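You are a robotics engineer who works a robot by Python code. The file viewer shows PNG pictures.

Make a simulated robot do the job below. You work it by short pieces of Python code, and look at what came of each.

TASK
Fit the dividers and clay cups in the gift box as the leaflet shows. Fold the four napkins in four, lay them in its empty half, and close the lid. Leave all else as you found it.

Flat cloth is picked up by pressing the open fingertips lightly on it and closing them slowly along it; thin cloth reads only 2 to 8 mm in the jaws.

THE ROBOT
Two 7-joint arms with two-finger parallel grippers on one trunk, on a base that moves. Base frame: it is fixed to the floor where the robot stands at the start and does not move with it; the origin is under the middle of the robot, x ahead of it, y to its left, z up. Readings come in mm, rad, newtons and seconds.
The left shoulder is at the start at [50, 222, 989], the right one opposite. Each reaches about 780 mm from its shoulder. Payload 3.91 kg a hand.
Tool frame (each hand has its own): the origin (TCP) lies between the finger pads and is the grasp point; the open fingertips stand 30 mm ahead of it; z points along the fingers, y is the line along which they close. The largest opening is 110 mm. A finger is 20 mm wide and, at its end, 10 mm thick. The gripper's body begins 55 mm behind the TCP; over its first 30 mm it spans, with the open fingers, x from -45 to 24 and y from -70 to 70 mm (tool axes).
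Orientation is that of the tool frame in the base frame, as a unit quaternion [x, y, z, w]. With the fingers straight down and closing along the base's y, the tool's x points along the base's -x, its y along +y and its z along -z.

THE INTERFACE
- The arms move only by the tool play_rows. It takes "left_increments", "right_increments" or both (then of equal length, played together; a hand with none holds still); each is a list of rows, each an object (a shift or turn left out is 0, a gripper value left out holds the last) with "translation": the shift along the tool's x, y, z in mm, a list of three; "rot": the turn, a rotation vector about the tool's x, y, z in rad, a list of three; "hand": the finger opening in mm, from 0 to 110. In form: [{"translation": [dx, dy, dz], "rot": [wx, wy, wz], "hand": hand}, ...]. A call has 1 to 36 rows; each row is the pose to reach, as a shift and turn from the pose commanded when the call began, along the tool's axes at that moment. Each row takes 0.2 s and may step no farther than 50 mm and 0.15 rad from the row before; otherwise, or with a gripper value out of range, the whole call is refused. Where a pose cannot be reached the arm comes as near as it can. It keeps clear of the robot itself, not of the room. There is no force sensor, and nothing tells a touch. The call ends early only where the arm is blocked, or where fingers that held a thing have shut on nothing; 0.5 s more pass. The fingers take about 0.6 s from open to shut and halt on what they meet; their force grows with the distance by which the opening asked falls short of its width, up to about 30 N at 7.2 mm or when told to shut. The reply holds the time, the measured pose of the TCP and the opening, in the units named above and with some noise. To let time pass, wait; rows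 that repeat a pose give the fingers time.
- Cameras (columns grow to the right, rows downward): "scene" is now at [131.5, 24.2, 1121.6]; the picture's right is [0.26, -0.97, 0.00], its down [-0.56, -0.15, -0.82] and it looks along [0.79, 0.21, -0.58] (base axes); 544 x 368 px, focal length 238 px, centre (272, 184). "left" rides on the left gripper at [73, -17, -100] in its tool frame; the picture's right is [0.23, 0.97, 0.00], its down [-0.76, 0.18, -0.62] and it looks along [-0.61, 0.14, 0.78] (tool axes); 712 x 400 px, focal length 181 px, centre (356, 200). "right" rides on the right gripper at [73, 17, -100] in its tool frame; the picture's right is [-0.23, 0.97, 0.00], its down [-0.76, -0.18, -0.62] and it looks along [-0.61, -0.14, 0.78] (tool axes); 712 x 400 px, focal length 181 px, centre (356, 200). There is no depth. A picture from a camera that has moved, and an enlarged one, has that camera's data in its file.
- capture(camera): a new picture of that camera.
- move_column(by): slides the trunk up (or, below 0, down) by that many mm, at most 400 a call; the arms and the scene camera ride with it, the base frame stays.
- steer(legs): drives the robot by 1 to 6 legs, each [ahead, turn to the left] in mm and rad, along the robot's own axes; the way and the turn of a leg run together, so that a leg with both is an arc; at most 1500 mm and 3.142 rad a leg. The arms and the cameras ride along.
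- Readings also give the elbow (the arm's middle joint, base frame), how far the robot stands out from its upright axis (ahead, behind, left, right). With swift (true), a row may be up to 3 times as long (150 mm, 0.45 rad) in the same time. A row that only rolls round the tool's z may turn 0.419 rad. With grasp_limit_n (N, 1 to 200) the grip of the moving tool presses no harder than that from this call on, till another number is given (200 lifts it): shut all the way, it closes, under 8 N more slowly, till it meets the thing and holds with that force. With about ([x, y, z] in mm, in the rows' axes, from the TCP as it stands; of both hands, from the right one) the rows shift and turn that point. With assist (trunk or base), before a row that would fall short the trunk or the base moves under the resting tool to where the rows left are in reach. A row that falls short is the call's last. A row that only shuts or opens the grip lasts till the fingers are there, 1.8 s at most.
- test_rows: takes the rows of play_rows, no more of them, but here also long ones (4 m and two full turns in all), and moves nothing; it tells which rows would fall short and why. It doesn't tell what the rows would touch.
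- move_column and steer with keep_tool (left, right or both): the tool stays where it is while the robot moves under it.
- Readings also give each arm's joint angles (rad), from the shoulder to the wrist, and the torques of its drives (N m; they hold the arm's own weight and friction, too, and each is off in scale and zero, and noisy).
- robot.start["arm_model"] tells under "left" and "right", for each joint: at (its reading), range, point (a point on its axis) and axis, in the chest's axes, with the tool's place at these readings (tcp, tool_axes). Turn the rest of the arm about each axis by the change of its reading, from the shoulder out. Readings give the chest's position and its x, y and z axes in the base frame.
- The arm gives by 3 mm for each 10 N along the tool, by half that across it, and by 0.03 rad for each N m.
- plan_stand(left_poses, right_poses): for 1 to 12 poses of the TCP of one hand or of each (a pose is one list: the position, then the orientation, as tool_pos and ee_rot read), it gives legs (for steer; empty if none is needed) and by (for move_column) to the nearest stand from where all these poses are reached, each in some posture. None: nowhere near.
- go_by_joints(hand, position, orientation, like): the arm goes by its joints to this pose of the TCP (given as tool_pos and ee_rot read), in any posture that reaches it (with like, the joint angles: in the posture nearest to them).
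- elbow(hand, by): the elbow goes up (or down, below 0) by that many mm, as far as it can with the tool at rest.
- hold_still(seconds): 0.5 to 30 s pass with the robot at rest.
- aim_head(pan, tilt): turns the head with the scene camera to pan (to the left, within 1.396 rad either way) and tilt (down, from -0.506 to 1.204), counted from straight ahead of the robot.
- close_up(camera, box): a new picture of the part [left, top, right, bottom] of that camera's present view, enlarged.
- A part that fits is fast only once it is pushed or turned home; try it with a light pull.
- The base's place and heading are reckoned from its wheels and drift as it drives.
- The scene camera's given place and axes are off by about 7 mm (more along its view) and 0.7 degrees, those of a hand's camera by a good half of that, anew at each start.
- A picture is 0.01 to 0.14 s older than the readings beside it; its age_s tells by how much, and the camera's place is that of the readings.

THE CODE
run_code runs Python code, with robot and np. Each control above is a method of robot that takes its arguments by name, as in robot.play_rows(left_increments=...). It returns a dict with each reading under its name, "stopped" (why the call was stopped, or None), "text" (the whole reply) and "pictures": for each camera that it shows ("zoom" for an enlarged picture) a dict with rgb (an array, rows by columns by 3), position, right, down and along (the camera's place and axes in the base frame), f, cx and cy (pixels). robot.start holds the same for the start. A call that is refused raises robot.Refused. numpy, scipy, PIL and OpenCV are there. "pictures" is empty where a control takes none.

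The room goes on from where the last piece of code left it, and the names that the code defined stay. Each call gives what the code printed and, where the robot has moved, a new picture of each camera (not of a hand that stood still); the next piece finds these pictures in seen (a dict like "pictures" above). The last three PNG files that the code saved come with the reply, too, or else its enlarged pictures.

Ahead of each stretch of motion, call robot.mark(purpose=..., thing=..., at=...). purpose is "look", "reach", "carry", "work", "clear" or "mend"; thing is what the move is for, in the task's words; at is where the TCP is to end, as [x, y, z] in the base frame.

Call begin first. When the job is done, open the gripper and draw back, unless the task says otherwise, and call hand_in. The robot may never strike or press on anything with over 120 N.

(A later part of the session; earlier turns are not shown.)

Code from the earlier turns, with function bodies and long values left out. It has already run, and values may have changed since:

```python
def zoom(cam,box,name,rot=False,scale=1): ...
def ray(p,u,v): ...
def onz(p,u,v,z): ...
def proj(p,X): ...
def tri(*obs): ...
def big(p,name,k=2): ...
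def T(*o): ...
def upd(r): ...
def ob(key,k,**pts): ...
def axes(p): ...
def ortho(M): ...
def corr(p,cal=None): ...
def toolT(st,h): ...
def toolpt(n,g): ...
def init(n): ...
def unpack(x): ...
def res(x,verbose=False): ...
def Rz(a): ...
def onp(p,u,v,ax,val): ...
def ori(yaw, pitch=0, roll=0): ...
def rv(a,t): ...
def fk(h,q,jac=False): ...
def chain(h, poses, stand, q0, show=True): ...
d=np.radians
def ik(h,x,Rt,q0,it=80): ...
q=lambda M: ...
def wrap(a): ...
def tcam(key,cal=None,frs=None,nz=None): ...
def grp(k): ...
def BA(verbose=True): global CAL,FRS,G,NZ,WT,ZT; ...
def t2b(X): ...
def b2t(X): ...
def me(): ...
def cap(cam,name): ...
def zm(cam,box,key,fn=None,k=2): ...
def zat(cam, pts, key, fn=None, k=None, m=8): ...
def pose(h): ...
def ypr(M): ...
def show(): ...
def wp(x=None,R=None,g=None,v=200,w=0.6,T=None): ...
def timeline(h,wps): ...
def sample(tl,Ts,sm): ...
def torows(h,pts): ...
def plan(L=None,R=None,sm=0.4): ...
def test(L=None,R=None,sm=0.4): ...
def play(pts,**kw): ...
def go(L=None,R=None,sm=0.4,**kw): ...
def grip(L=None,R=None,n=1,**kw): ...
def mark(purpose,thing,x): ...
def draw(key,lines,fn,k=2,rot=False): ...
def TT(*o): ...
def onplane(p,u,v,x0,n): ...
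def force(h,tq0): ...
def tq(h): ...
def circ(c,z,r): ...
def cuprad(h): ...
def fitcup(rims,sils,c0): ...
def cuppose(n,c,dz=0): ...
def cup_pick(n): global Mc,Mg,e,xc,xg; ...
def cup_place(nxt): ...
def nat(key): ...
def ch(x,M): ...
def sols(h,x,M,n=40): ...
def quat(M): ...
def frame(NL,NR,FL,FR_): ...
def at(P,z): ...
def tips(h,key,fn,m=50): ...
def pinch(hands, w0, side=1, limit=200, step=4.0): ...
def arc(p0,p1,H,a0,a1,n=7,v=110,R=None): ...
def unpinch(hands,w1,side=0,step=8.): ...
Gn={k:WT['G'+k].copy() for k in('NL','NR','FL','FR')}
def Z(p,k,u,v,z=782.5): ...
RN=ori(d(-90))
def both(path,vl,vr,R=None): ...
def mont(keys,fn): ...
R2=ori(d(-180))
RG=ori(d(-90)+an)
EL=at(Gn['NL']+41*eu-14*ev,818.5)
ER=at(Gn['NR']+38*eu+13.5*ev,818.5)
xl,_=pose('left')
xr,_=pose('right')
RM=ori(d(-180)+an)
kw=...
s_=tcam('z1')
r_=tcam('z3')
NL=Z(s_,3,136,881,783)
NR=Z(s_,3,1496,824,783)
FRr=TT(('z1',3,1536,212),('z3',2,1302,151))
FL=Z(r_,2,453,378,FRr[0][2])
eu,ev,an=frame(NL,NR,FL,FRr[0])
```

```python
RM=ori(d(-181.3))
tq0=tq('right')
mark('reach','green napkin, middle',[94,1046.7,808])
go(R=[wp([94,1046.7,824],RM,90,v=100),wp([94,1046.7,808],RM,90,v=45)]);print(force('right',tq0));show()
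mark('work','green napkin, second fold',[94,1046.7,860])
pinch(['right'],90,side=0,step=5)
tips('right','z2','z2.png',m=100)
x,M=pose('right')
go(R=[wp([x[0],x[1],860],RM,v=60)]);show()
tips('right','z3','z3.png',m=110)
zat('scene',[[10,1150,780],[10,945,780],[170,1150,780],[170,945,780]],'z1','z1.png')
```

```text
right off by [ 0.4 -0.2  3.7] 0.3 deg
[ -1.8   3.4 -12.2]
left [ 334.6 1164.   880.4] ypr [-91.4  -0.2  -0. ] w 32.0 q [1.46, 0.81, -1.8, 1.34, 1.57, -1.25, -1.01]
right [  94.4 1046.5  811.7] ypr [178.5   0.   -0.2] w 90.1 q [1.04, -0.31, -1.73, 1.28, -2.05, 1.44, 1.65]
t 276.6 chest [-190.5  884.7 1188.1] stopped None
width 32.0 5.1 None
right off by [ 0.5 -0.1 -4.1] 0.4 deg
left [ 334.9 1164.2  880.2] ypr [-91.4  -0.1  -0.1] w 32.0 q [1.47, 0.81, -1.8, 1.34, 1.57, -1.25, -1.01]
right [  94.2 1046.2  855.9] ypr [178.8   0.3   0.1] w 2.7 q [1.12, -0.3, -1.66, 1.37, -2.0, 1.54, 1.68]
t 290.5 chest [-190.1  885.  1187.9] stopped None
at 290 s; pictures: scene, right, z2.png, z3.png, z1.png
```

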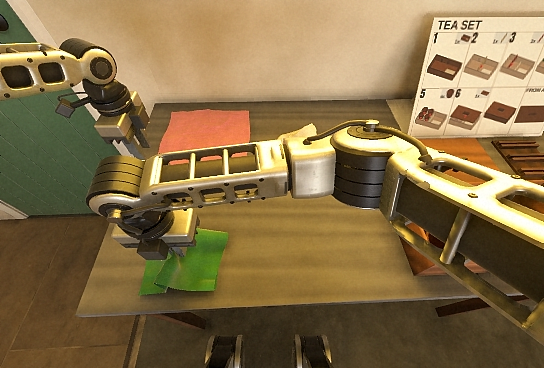

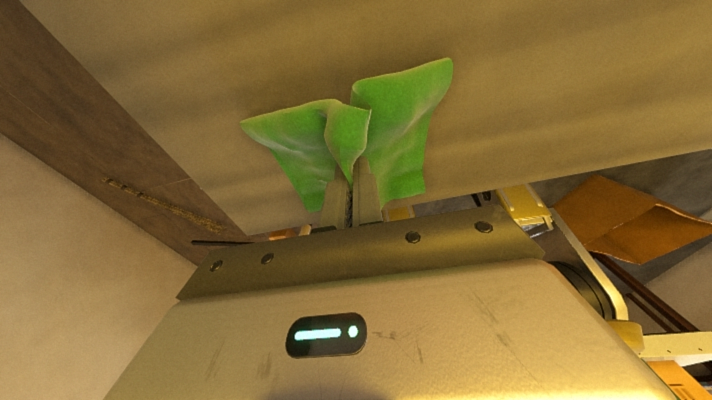

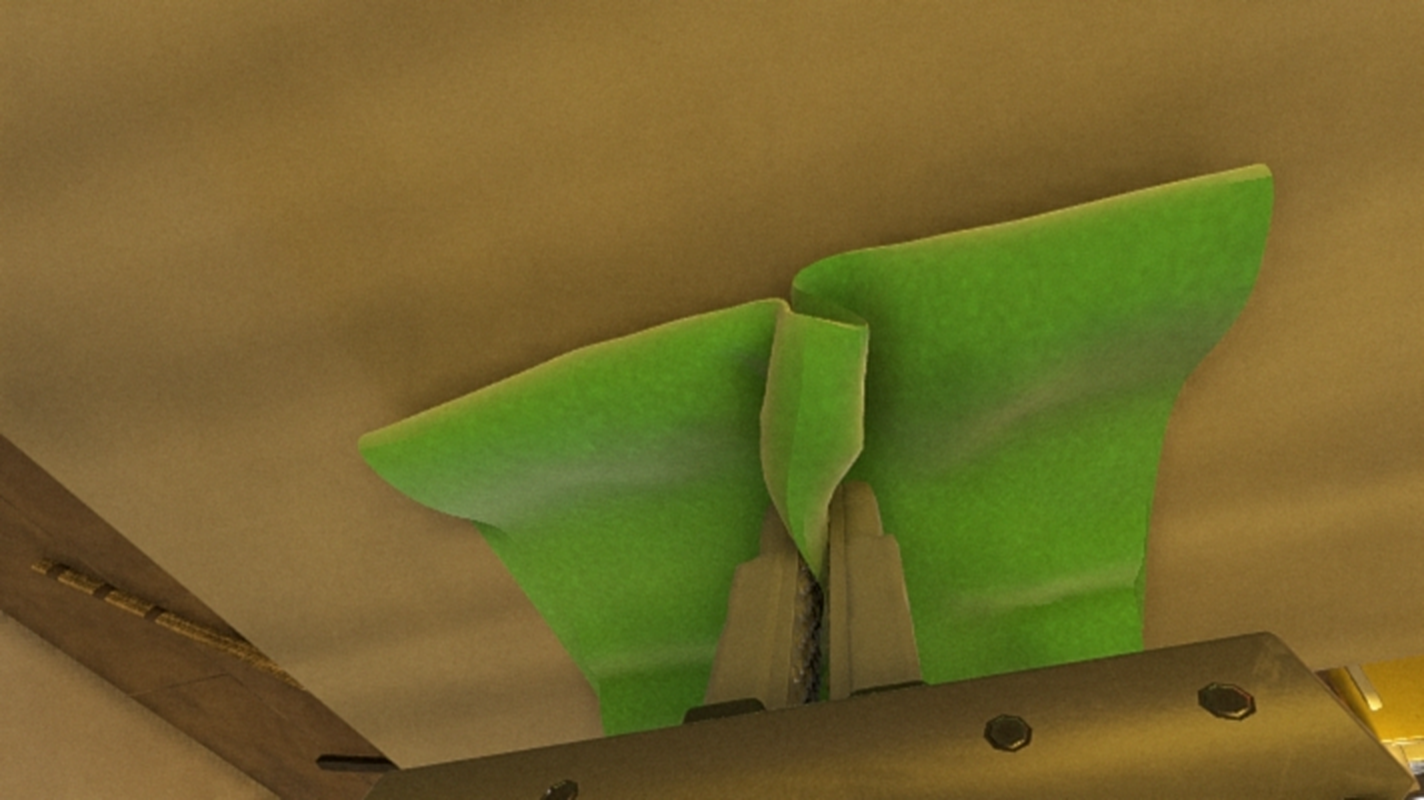

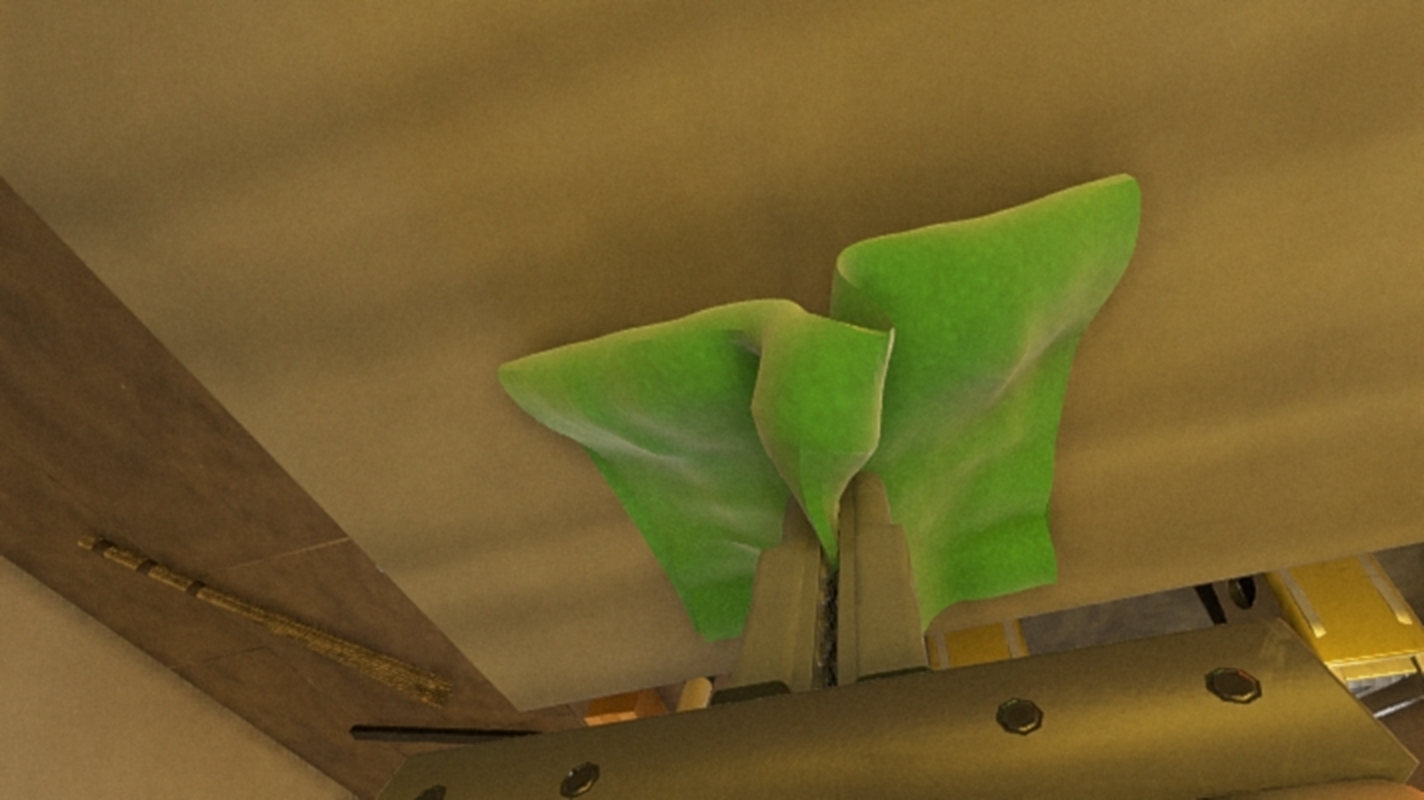

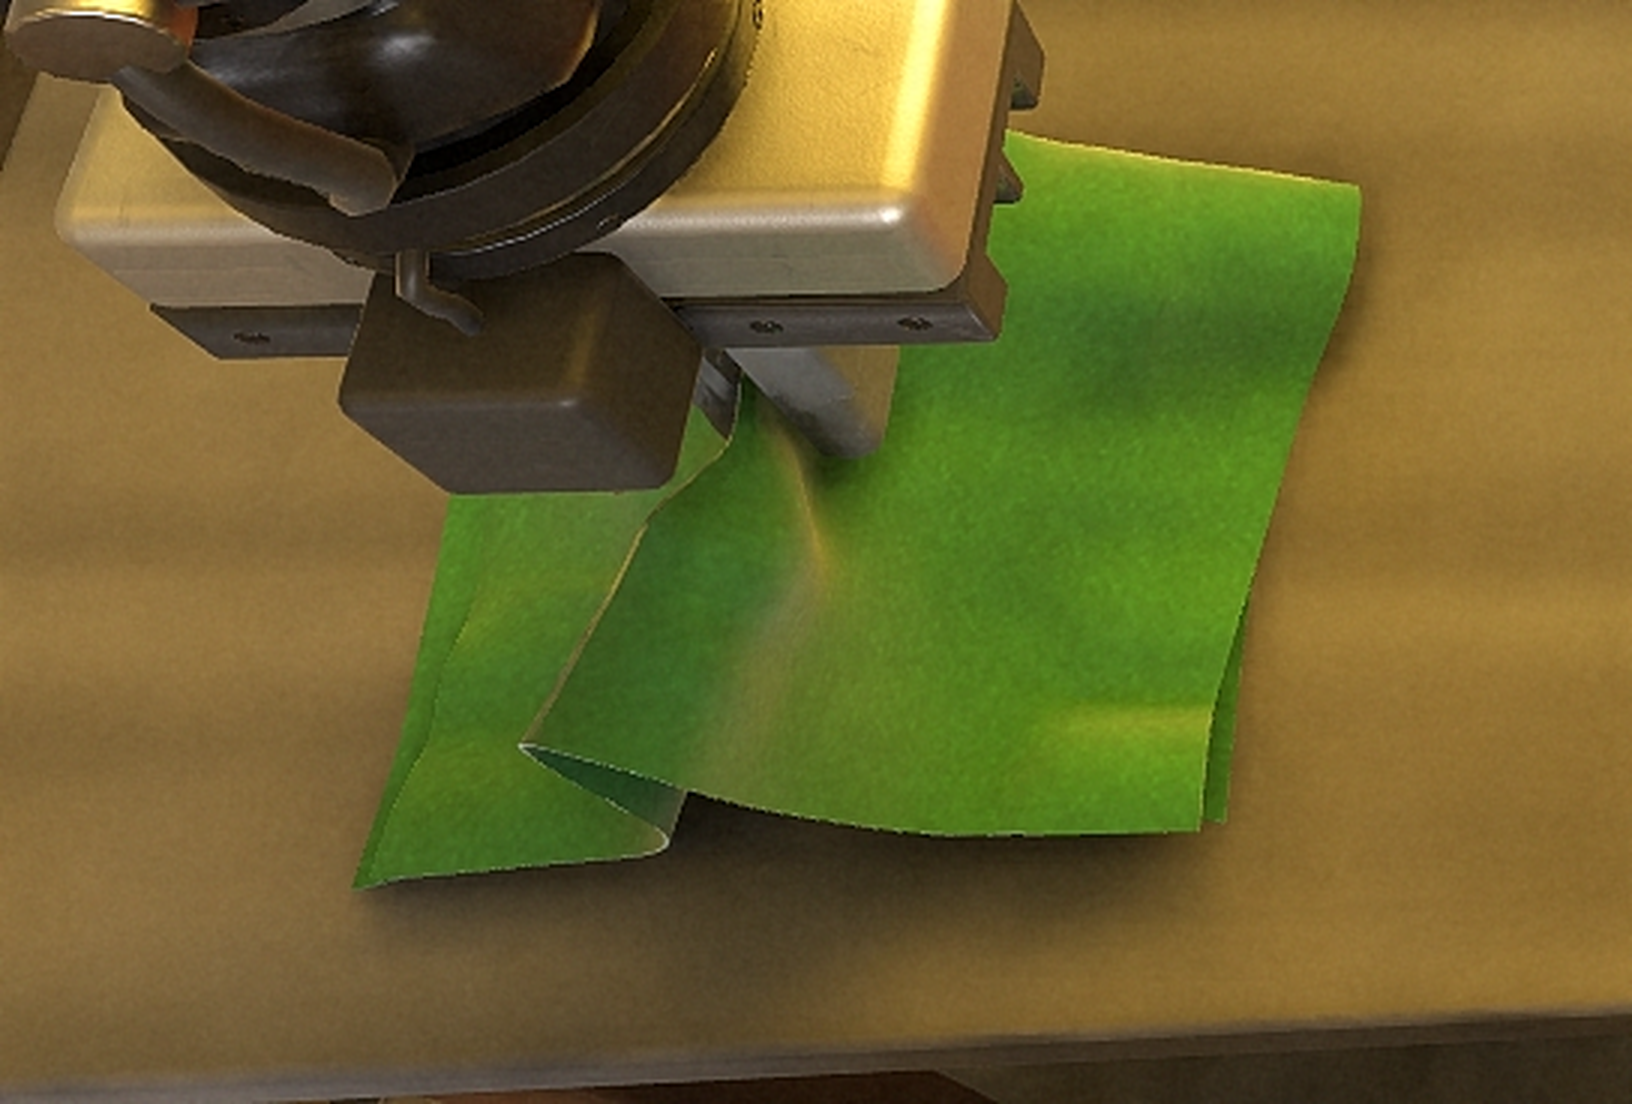

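```python
mark('carry','green napkin',[130,348,845])
go(R=[wp([96,1040,915],RM,v=100),wp([110,930,965],R2,v=180),wp([128,680,985],R2,v=220)]);show()
tips('right','z3','z3.png',m=90)
zat('scene',[[50,760,870],[50,620,870],[205,760,1000],[205,620,1000]],'z1','z1.png')
```

```text
right off by [-1.7  0.2  0.6] 0.5 deg
left [ 334.9 1164.2  880. ] ypr [-91.4  -0.1  -0.1] w 32.0 q [1.47, 0.81, -1.8, 1.34, 1.57, -1.25, -1.01]
right [126.3 680.2 985.6] ypr [179.7  -0.4   0.1] w 2.7 q [1.32, 0.99, -1.34, 2.3, -1.67, 1.68, 1.25]
t 293.8 chest [-190.   885.1 1187.9] stopped None
at 294 s; pictures: scene, right, z3.png, z1.png
```

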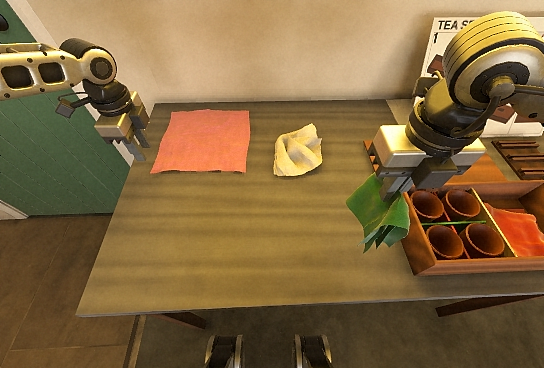

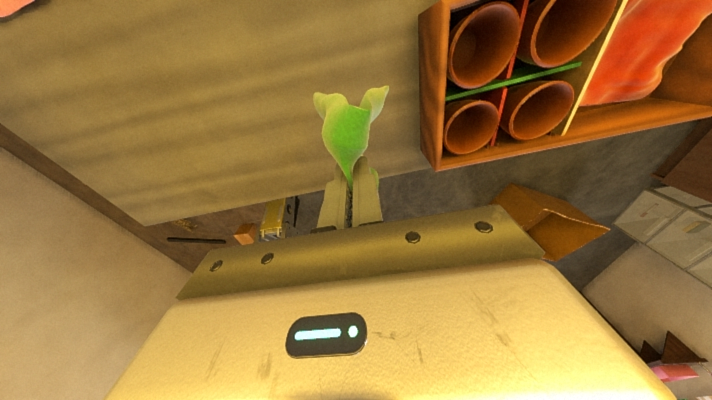

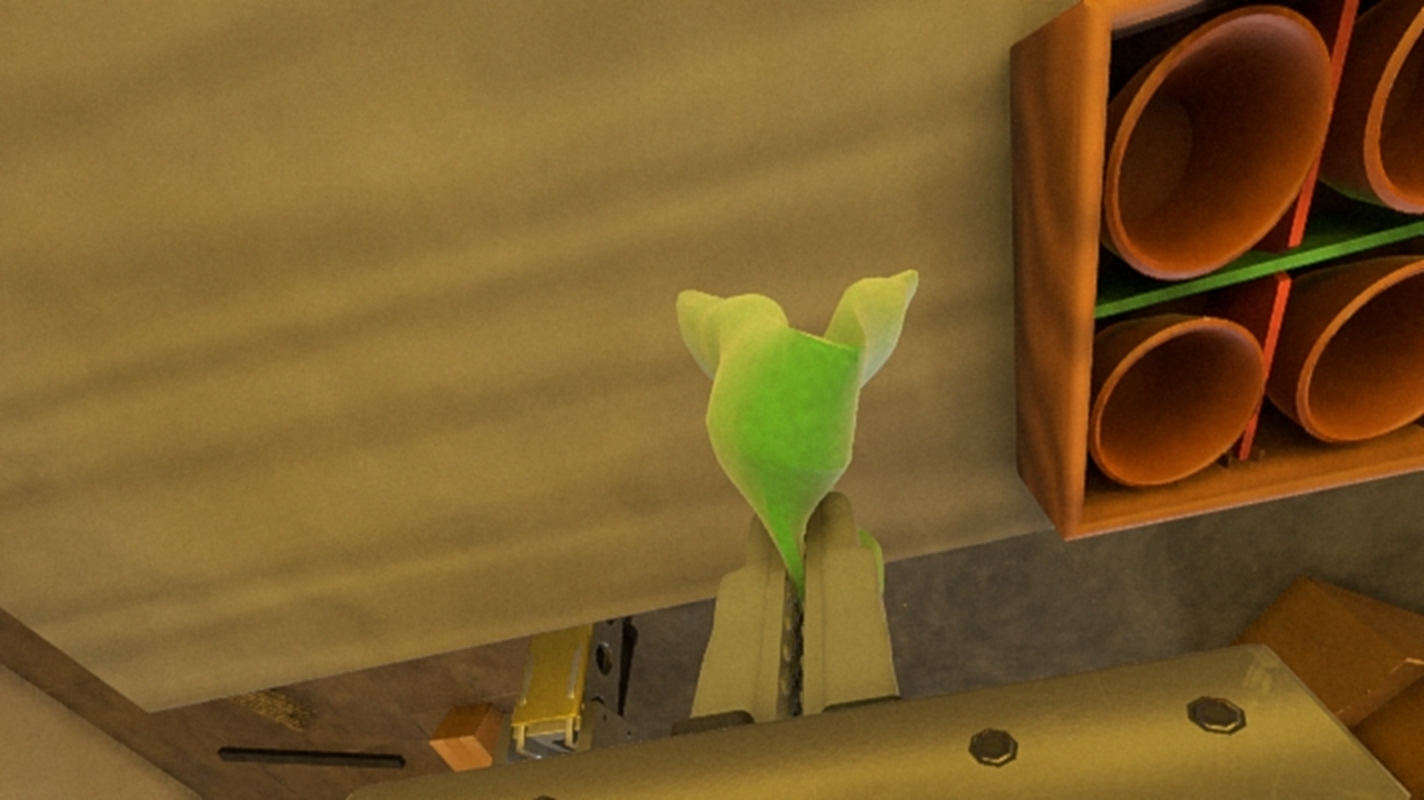

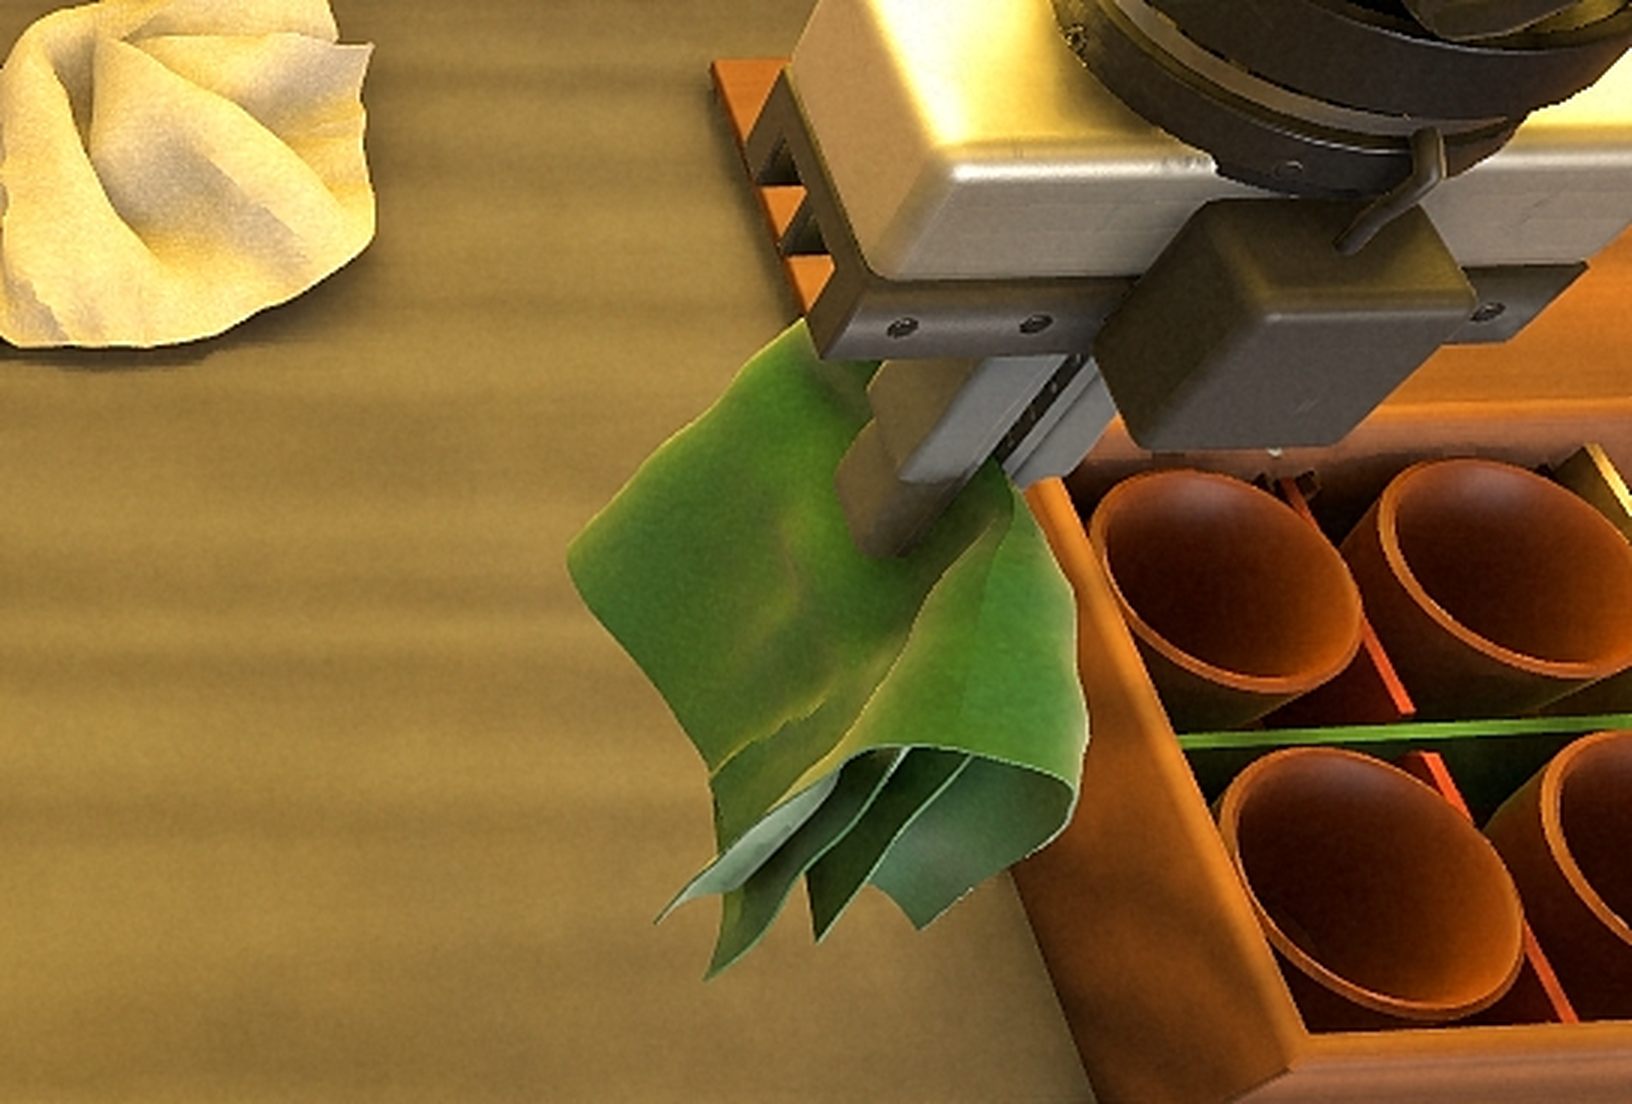

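```python
U=134
W_=[wp([U,420,992],R2,v=220),wp([U,240,977],R2,v=200),wp([U,212,925],R2,v=130),wp([U,250,908],R2,v=100),wp([U,285,890],R2,v=100),wp([U,314,863],R2,v=90),wp([U,347,843],R2,v=70)]
go(R=W_);show()
tips('right','z3','z3.png',m=110)
zat('scene',[[40,430,780],[40,240,780],[215,430,860],[215,240,860]],'z1','z1.png')
```

```text
left [ 334.9 1164.2  880. ] ypr [-91.4  -0.1  -0.1] w 32.0 q [1.47, 0.81, -1.8, 1.34, 1.57, -1.25, -1.01]
right [134.4 347.5 841.8] ypr [-180.     0.2   -0.2] w 2.7 q [0.89, 1.48, -1.36, 1.52, -1.61, 1.11, 0.0]
t 299.4 chest [-190.1  885.  1187.9] stopped None
at 300 s; pictures: scene, right, z3.png, z1.png
```

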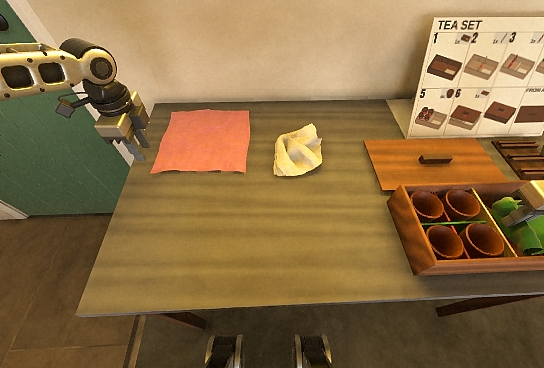

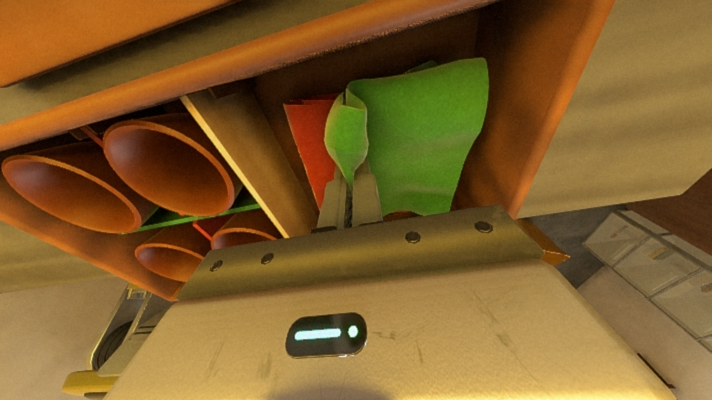

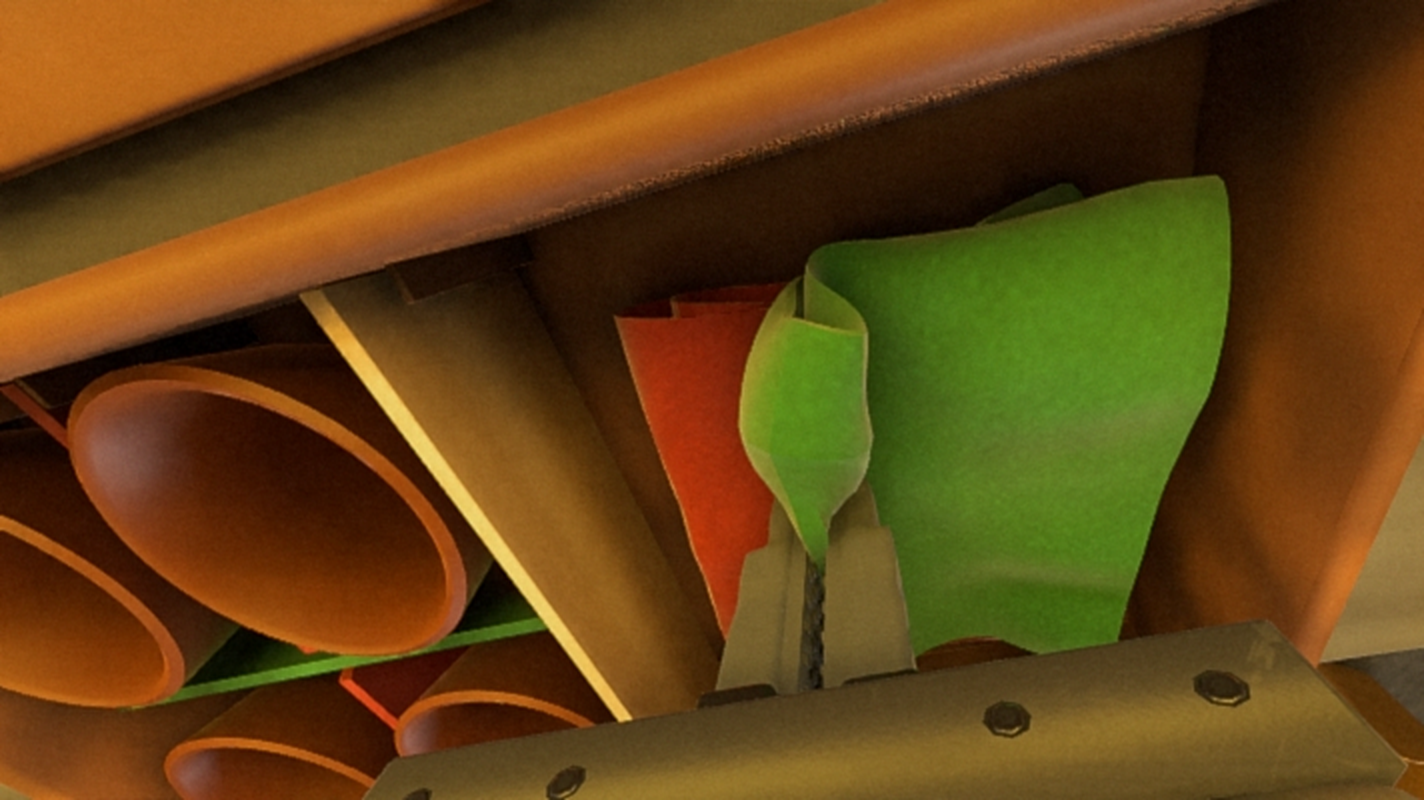

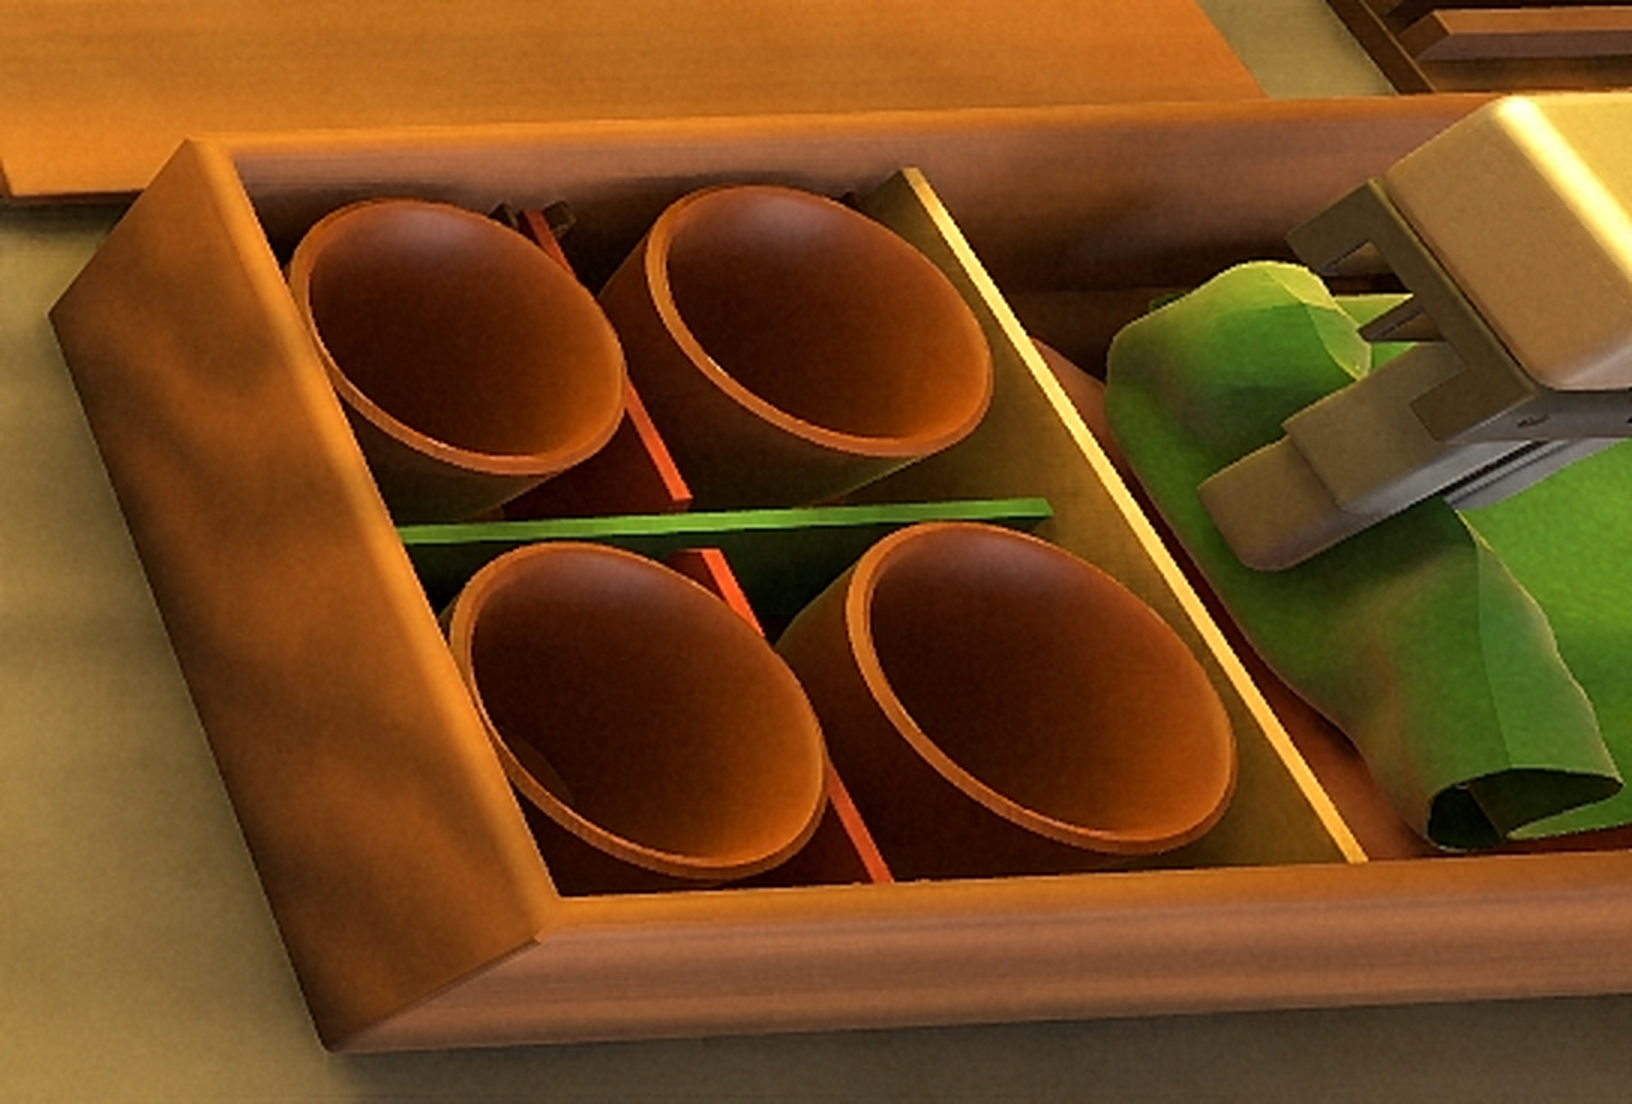

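```python
go(R=[wp([U,353,838],R2,v=50)])
mark('clear','green napkin',[U,382,915])
unpinch(['right'],30,side=-1,step=7)
x,M=pose('right');print(x)
go(R=[wp([U,x[1]+13,840],R2,v=50),wp([U,x[1]+16,864],R2,v=80),wp([U,x[1]+16,918],R2,v=130)]);show()
zat('right',[[49,411,786],[49,253,786],[209,411,786],[209,253,786]],'z3','z3.png',m=15)
zat('scene',[[40,430,780],[40,240,780],[215,430,860],[215,240,860]],'z1','z1.png')
```

```text
width 32.0 29.6 None
[133.5 367.4 838.5]
left [ 334.9 1164.1  880. ] ypr [-91.4  -0.1  -0.1] w 32.0 q [1.47, 0.81, -1.8, 1.34, 1.57, -1.25, -1.01]
right [133.2 382.8 918.5] ypr [-180.    -0.4   -0.3] w 29.6 q [0.97, 1.58, -1.24, 1.76, -1.61, 1.3, 0.14]
t 304.4 chest [-190.   885.1 1187.9] stopped None
at 304 s; pictures: scene, right, z3.png, z1.png
```

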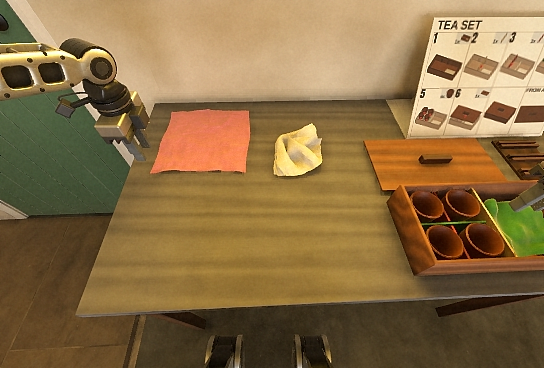

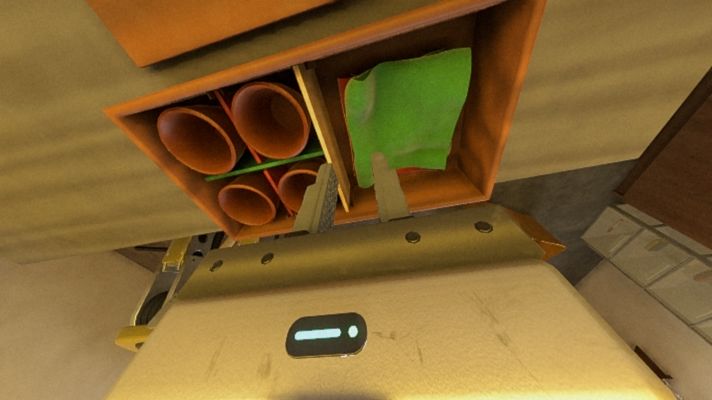

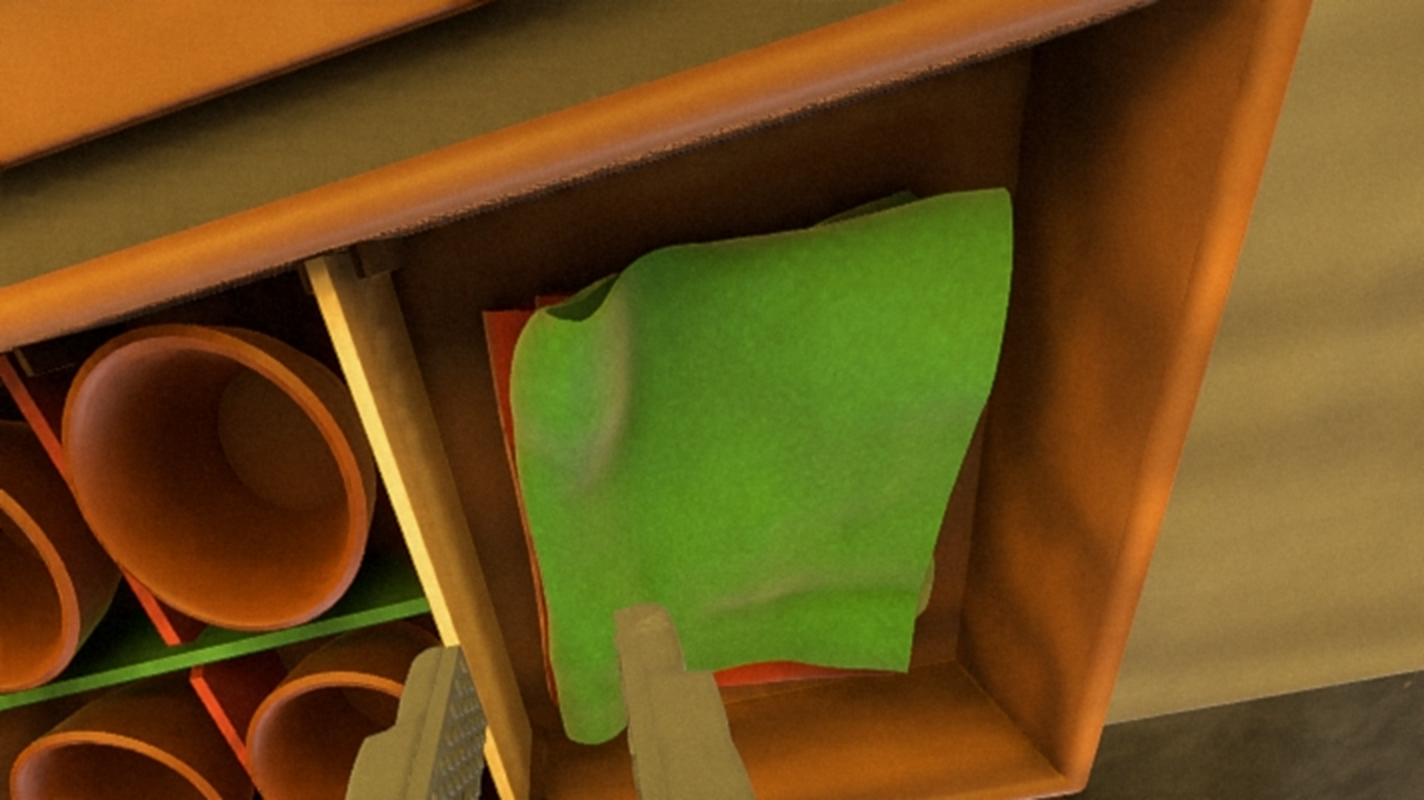

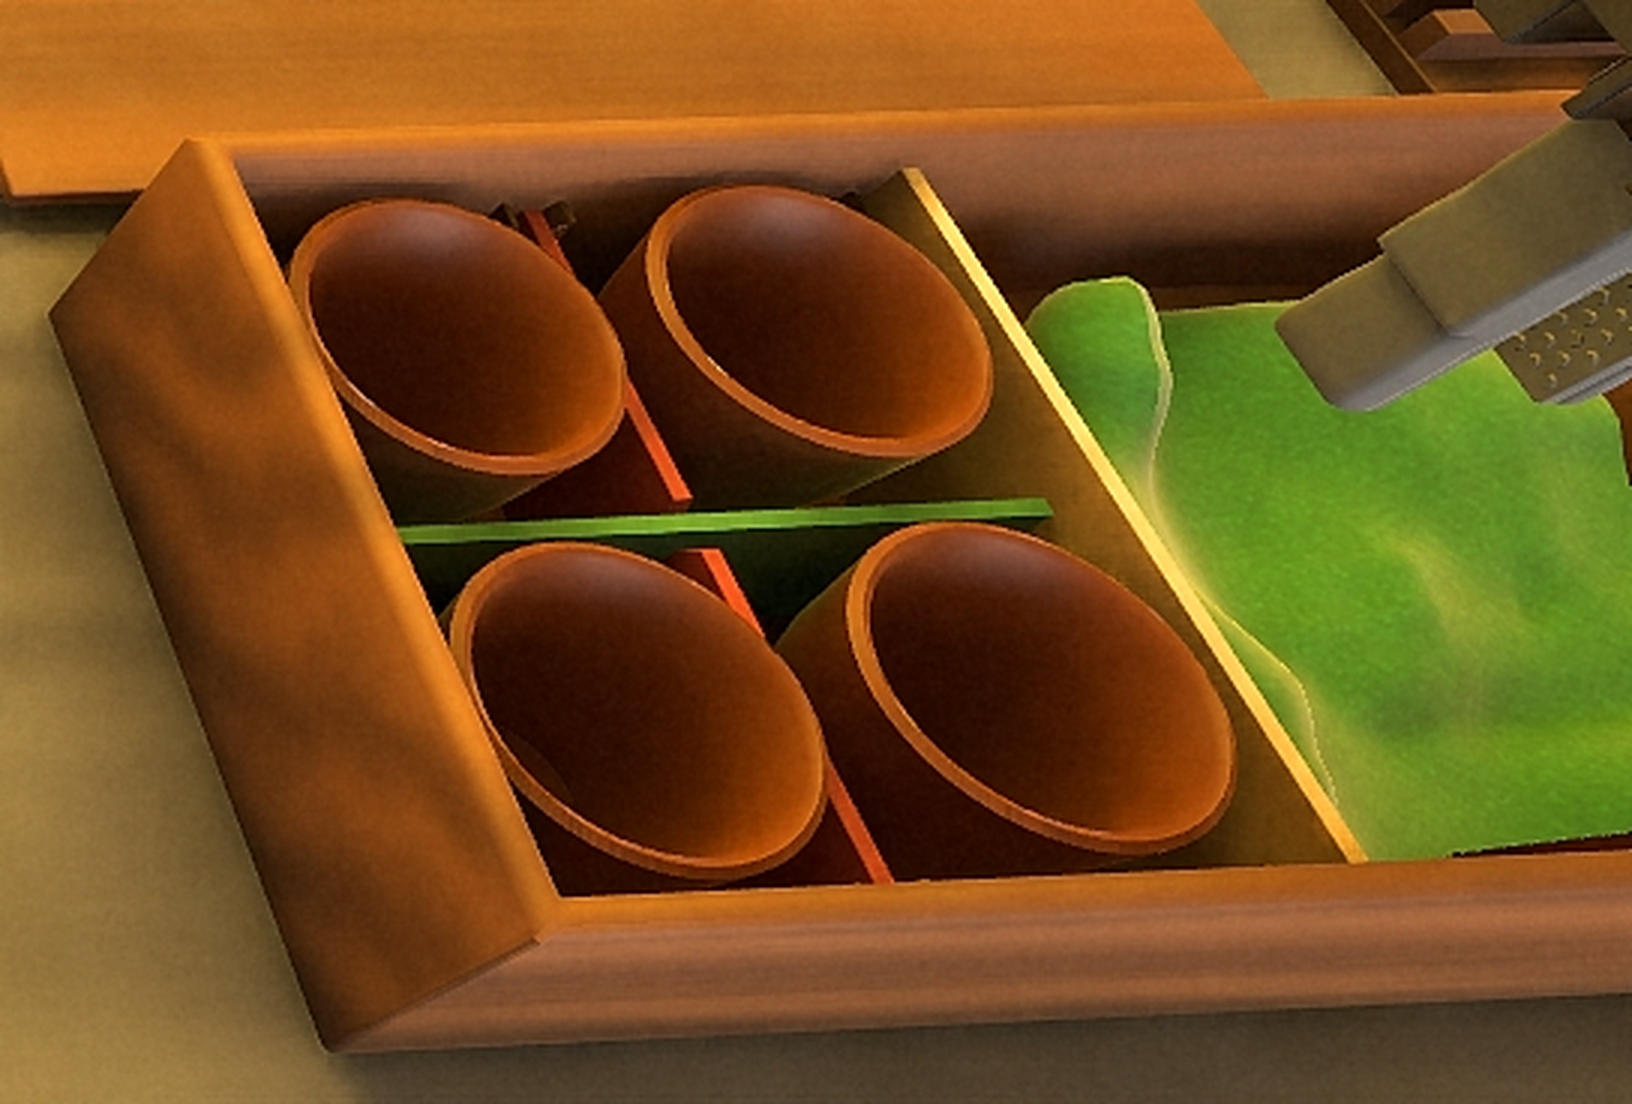

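```python
for a_,b_ in [((578,320),(1128,280)),((610,285),(1128,280)),((545,310),(1128,280)),((545,310),(1060,290)),((590,740),(1340,810)),((625,400),(1168,380))]:
    print(a_,b_,TT(('z3',2,*a_),('z1',3,*b_)))
r_=tcam('z3')
for p_ in [(1008,190),(908,670),(930,590),(910,192)]: print(p_,Z(r_,2,*p_,798),Z(r_,2,*p_,808))
cap('left','l');zat('left',[[315,1185,780],[315,1060,780],[580,1185,780],[580,1060,780]],'z2','z2.png')
zat('scene',[[305,1185,780],[305,690,780],[590,1185,780],[590,690,780]],'z4','z1.png')
```

```text
(578, 320) (1128, 280) (array([184.7, 365.8, 831.2]), array([0.3, 0.3]))
(610, 285) (1128, 280) (array([188.8, 357.5, 823.9]), array([0.3, 0.3]))
(545, 310) (1128, 280) (array([185.6, 370.8, 834.2]), array([3.4, 3.4]))
(545, 310) (1060, 290) (array([187.6, 372.8, 822.4]), array([0.2, 0.2]))
(590, 740) (1340, 810) (array([ 68.3, 385.7, 822.1]), array([0.7, 0.7]))
(625, 400) (1168, 380) (array([165.2, 358.1, 819.3]), array([0.2, 0.2]))
(1008, 190) [184.4 261.8 798. ] [185.2 266.5 808. ]
(908, 670) [ 57.2 275.7 798. ] [ 63.7 279.8 808. ]
(930, 590) [ 85.6 270.9 798. ] [ 90.9 275.2 808. ]
(910, 192) [189.2 284.2 798. ] [189.8 287.9 808. ]
at 304 s; pictures: z2.png, z1.png
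```

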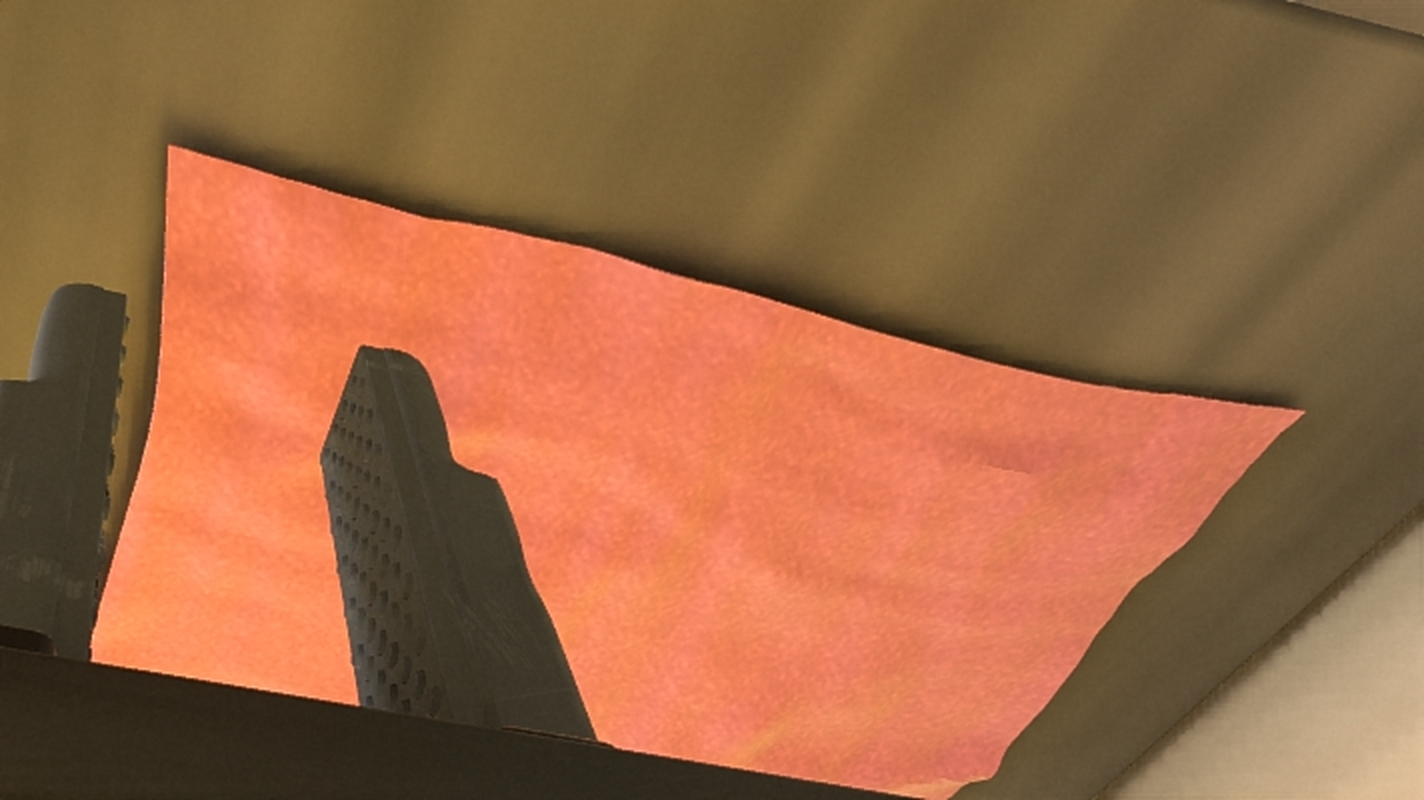

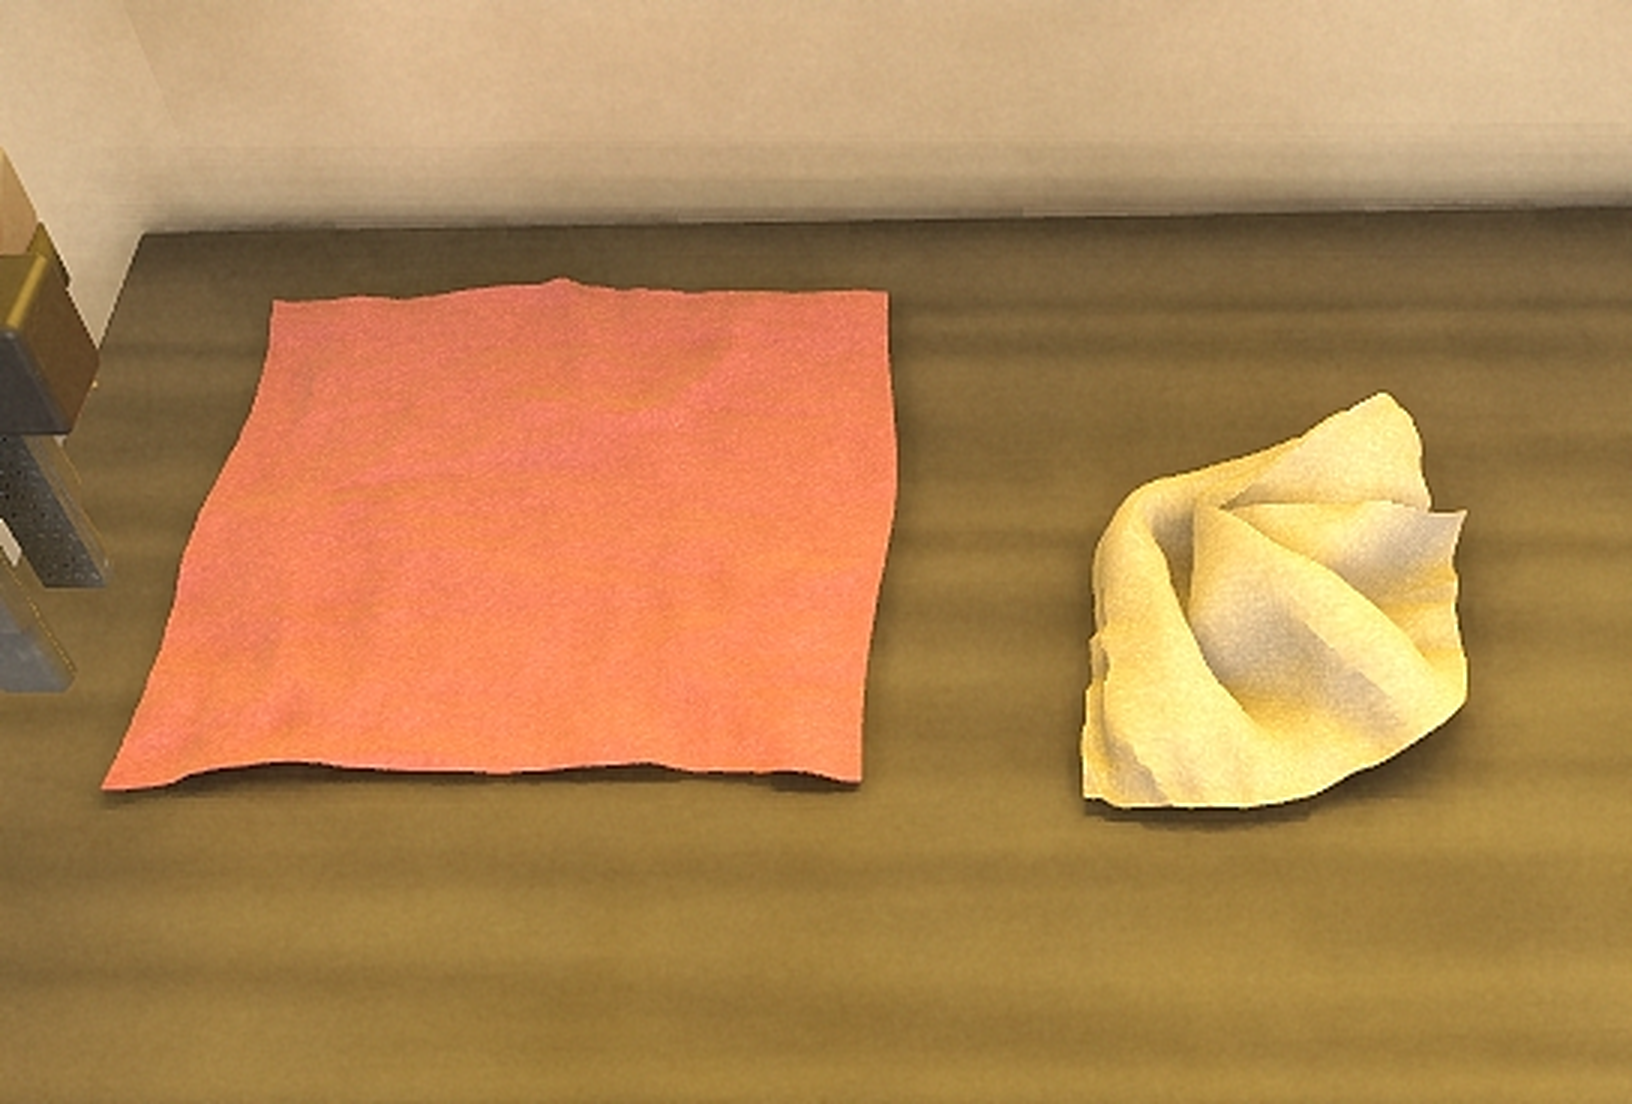

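```python
W_=[wp([131,350,900],RN,90,v=120,w=0.72),wp([130,348,862],RN,90,v=100),wp([130,366,838],RN,90,v=70),wp([130,375,823],RN,90,v=50),wp([130,376,850],RN,90,v=90),wp([130,378,915],RN,60,v=140)]
test(R=W_)
mark('work','green napkin, press its fold flat',[130,375,823])
go(R=W_);show()
zat('right',[[49,411,786],[49,253,786],[209,411,786],[209,253,786]],'z3','z3.png',m=15)
zat('scene',[[40,430,780],[40,240,780],[215,430,860],[215,240,860]],'z1','z1.png')
```

```text
23 rows: every row is in reach
left [ 334.9 1164.1  880. ] ypr [-91.4  -0.1  -0.1] w 32.0 q [1.47, 0.81, -1.8, 1.34, 1.57, -1.25, -1.01]
right [130.3 377.6 914.8] ypr [-90.1  -0.2  -0.1] w 59.7 q [0.89, 1.58, -1.17, 1.74, -1.61, 1.29, -1.44]
t 309.4 chest [-190.   885.1 1187.9] stopped None
at 309 s; pictures: scene, right, z3.png, z1.png
```

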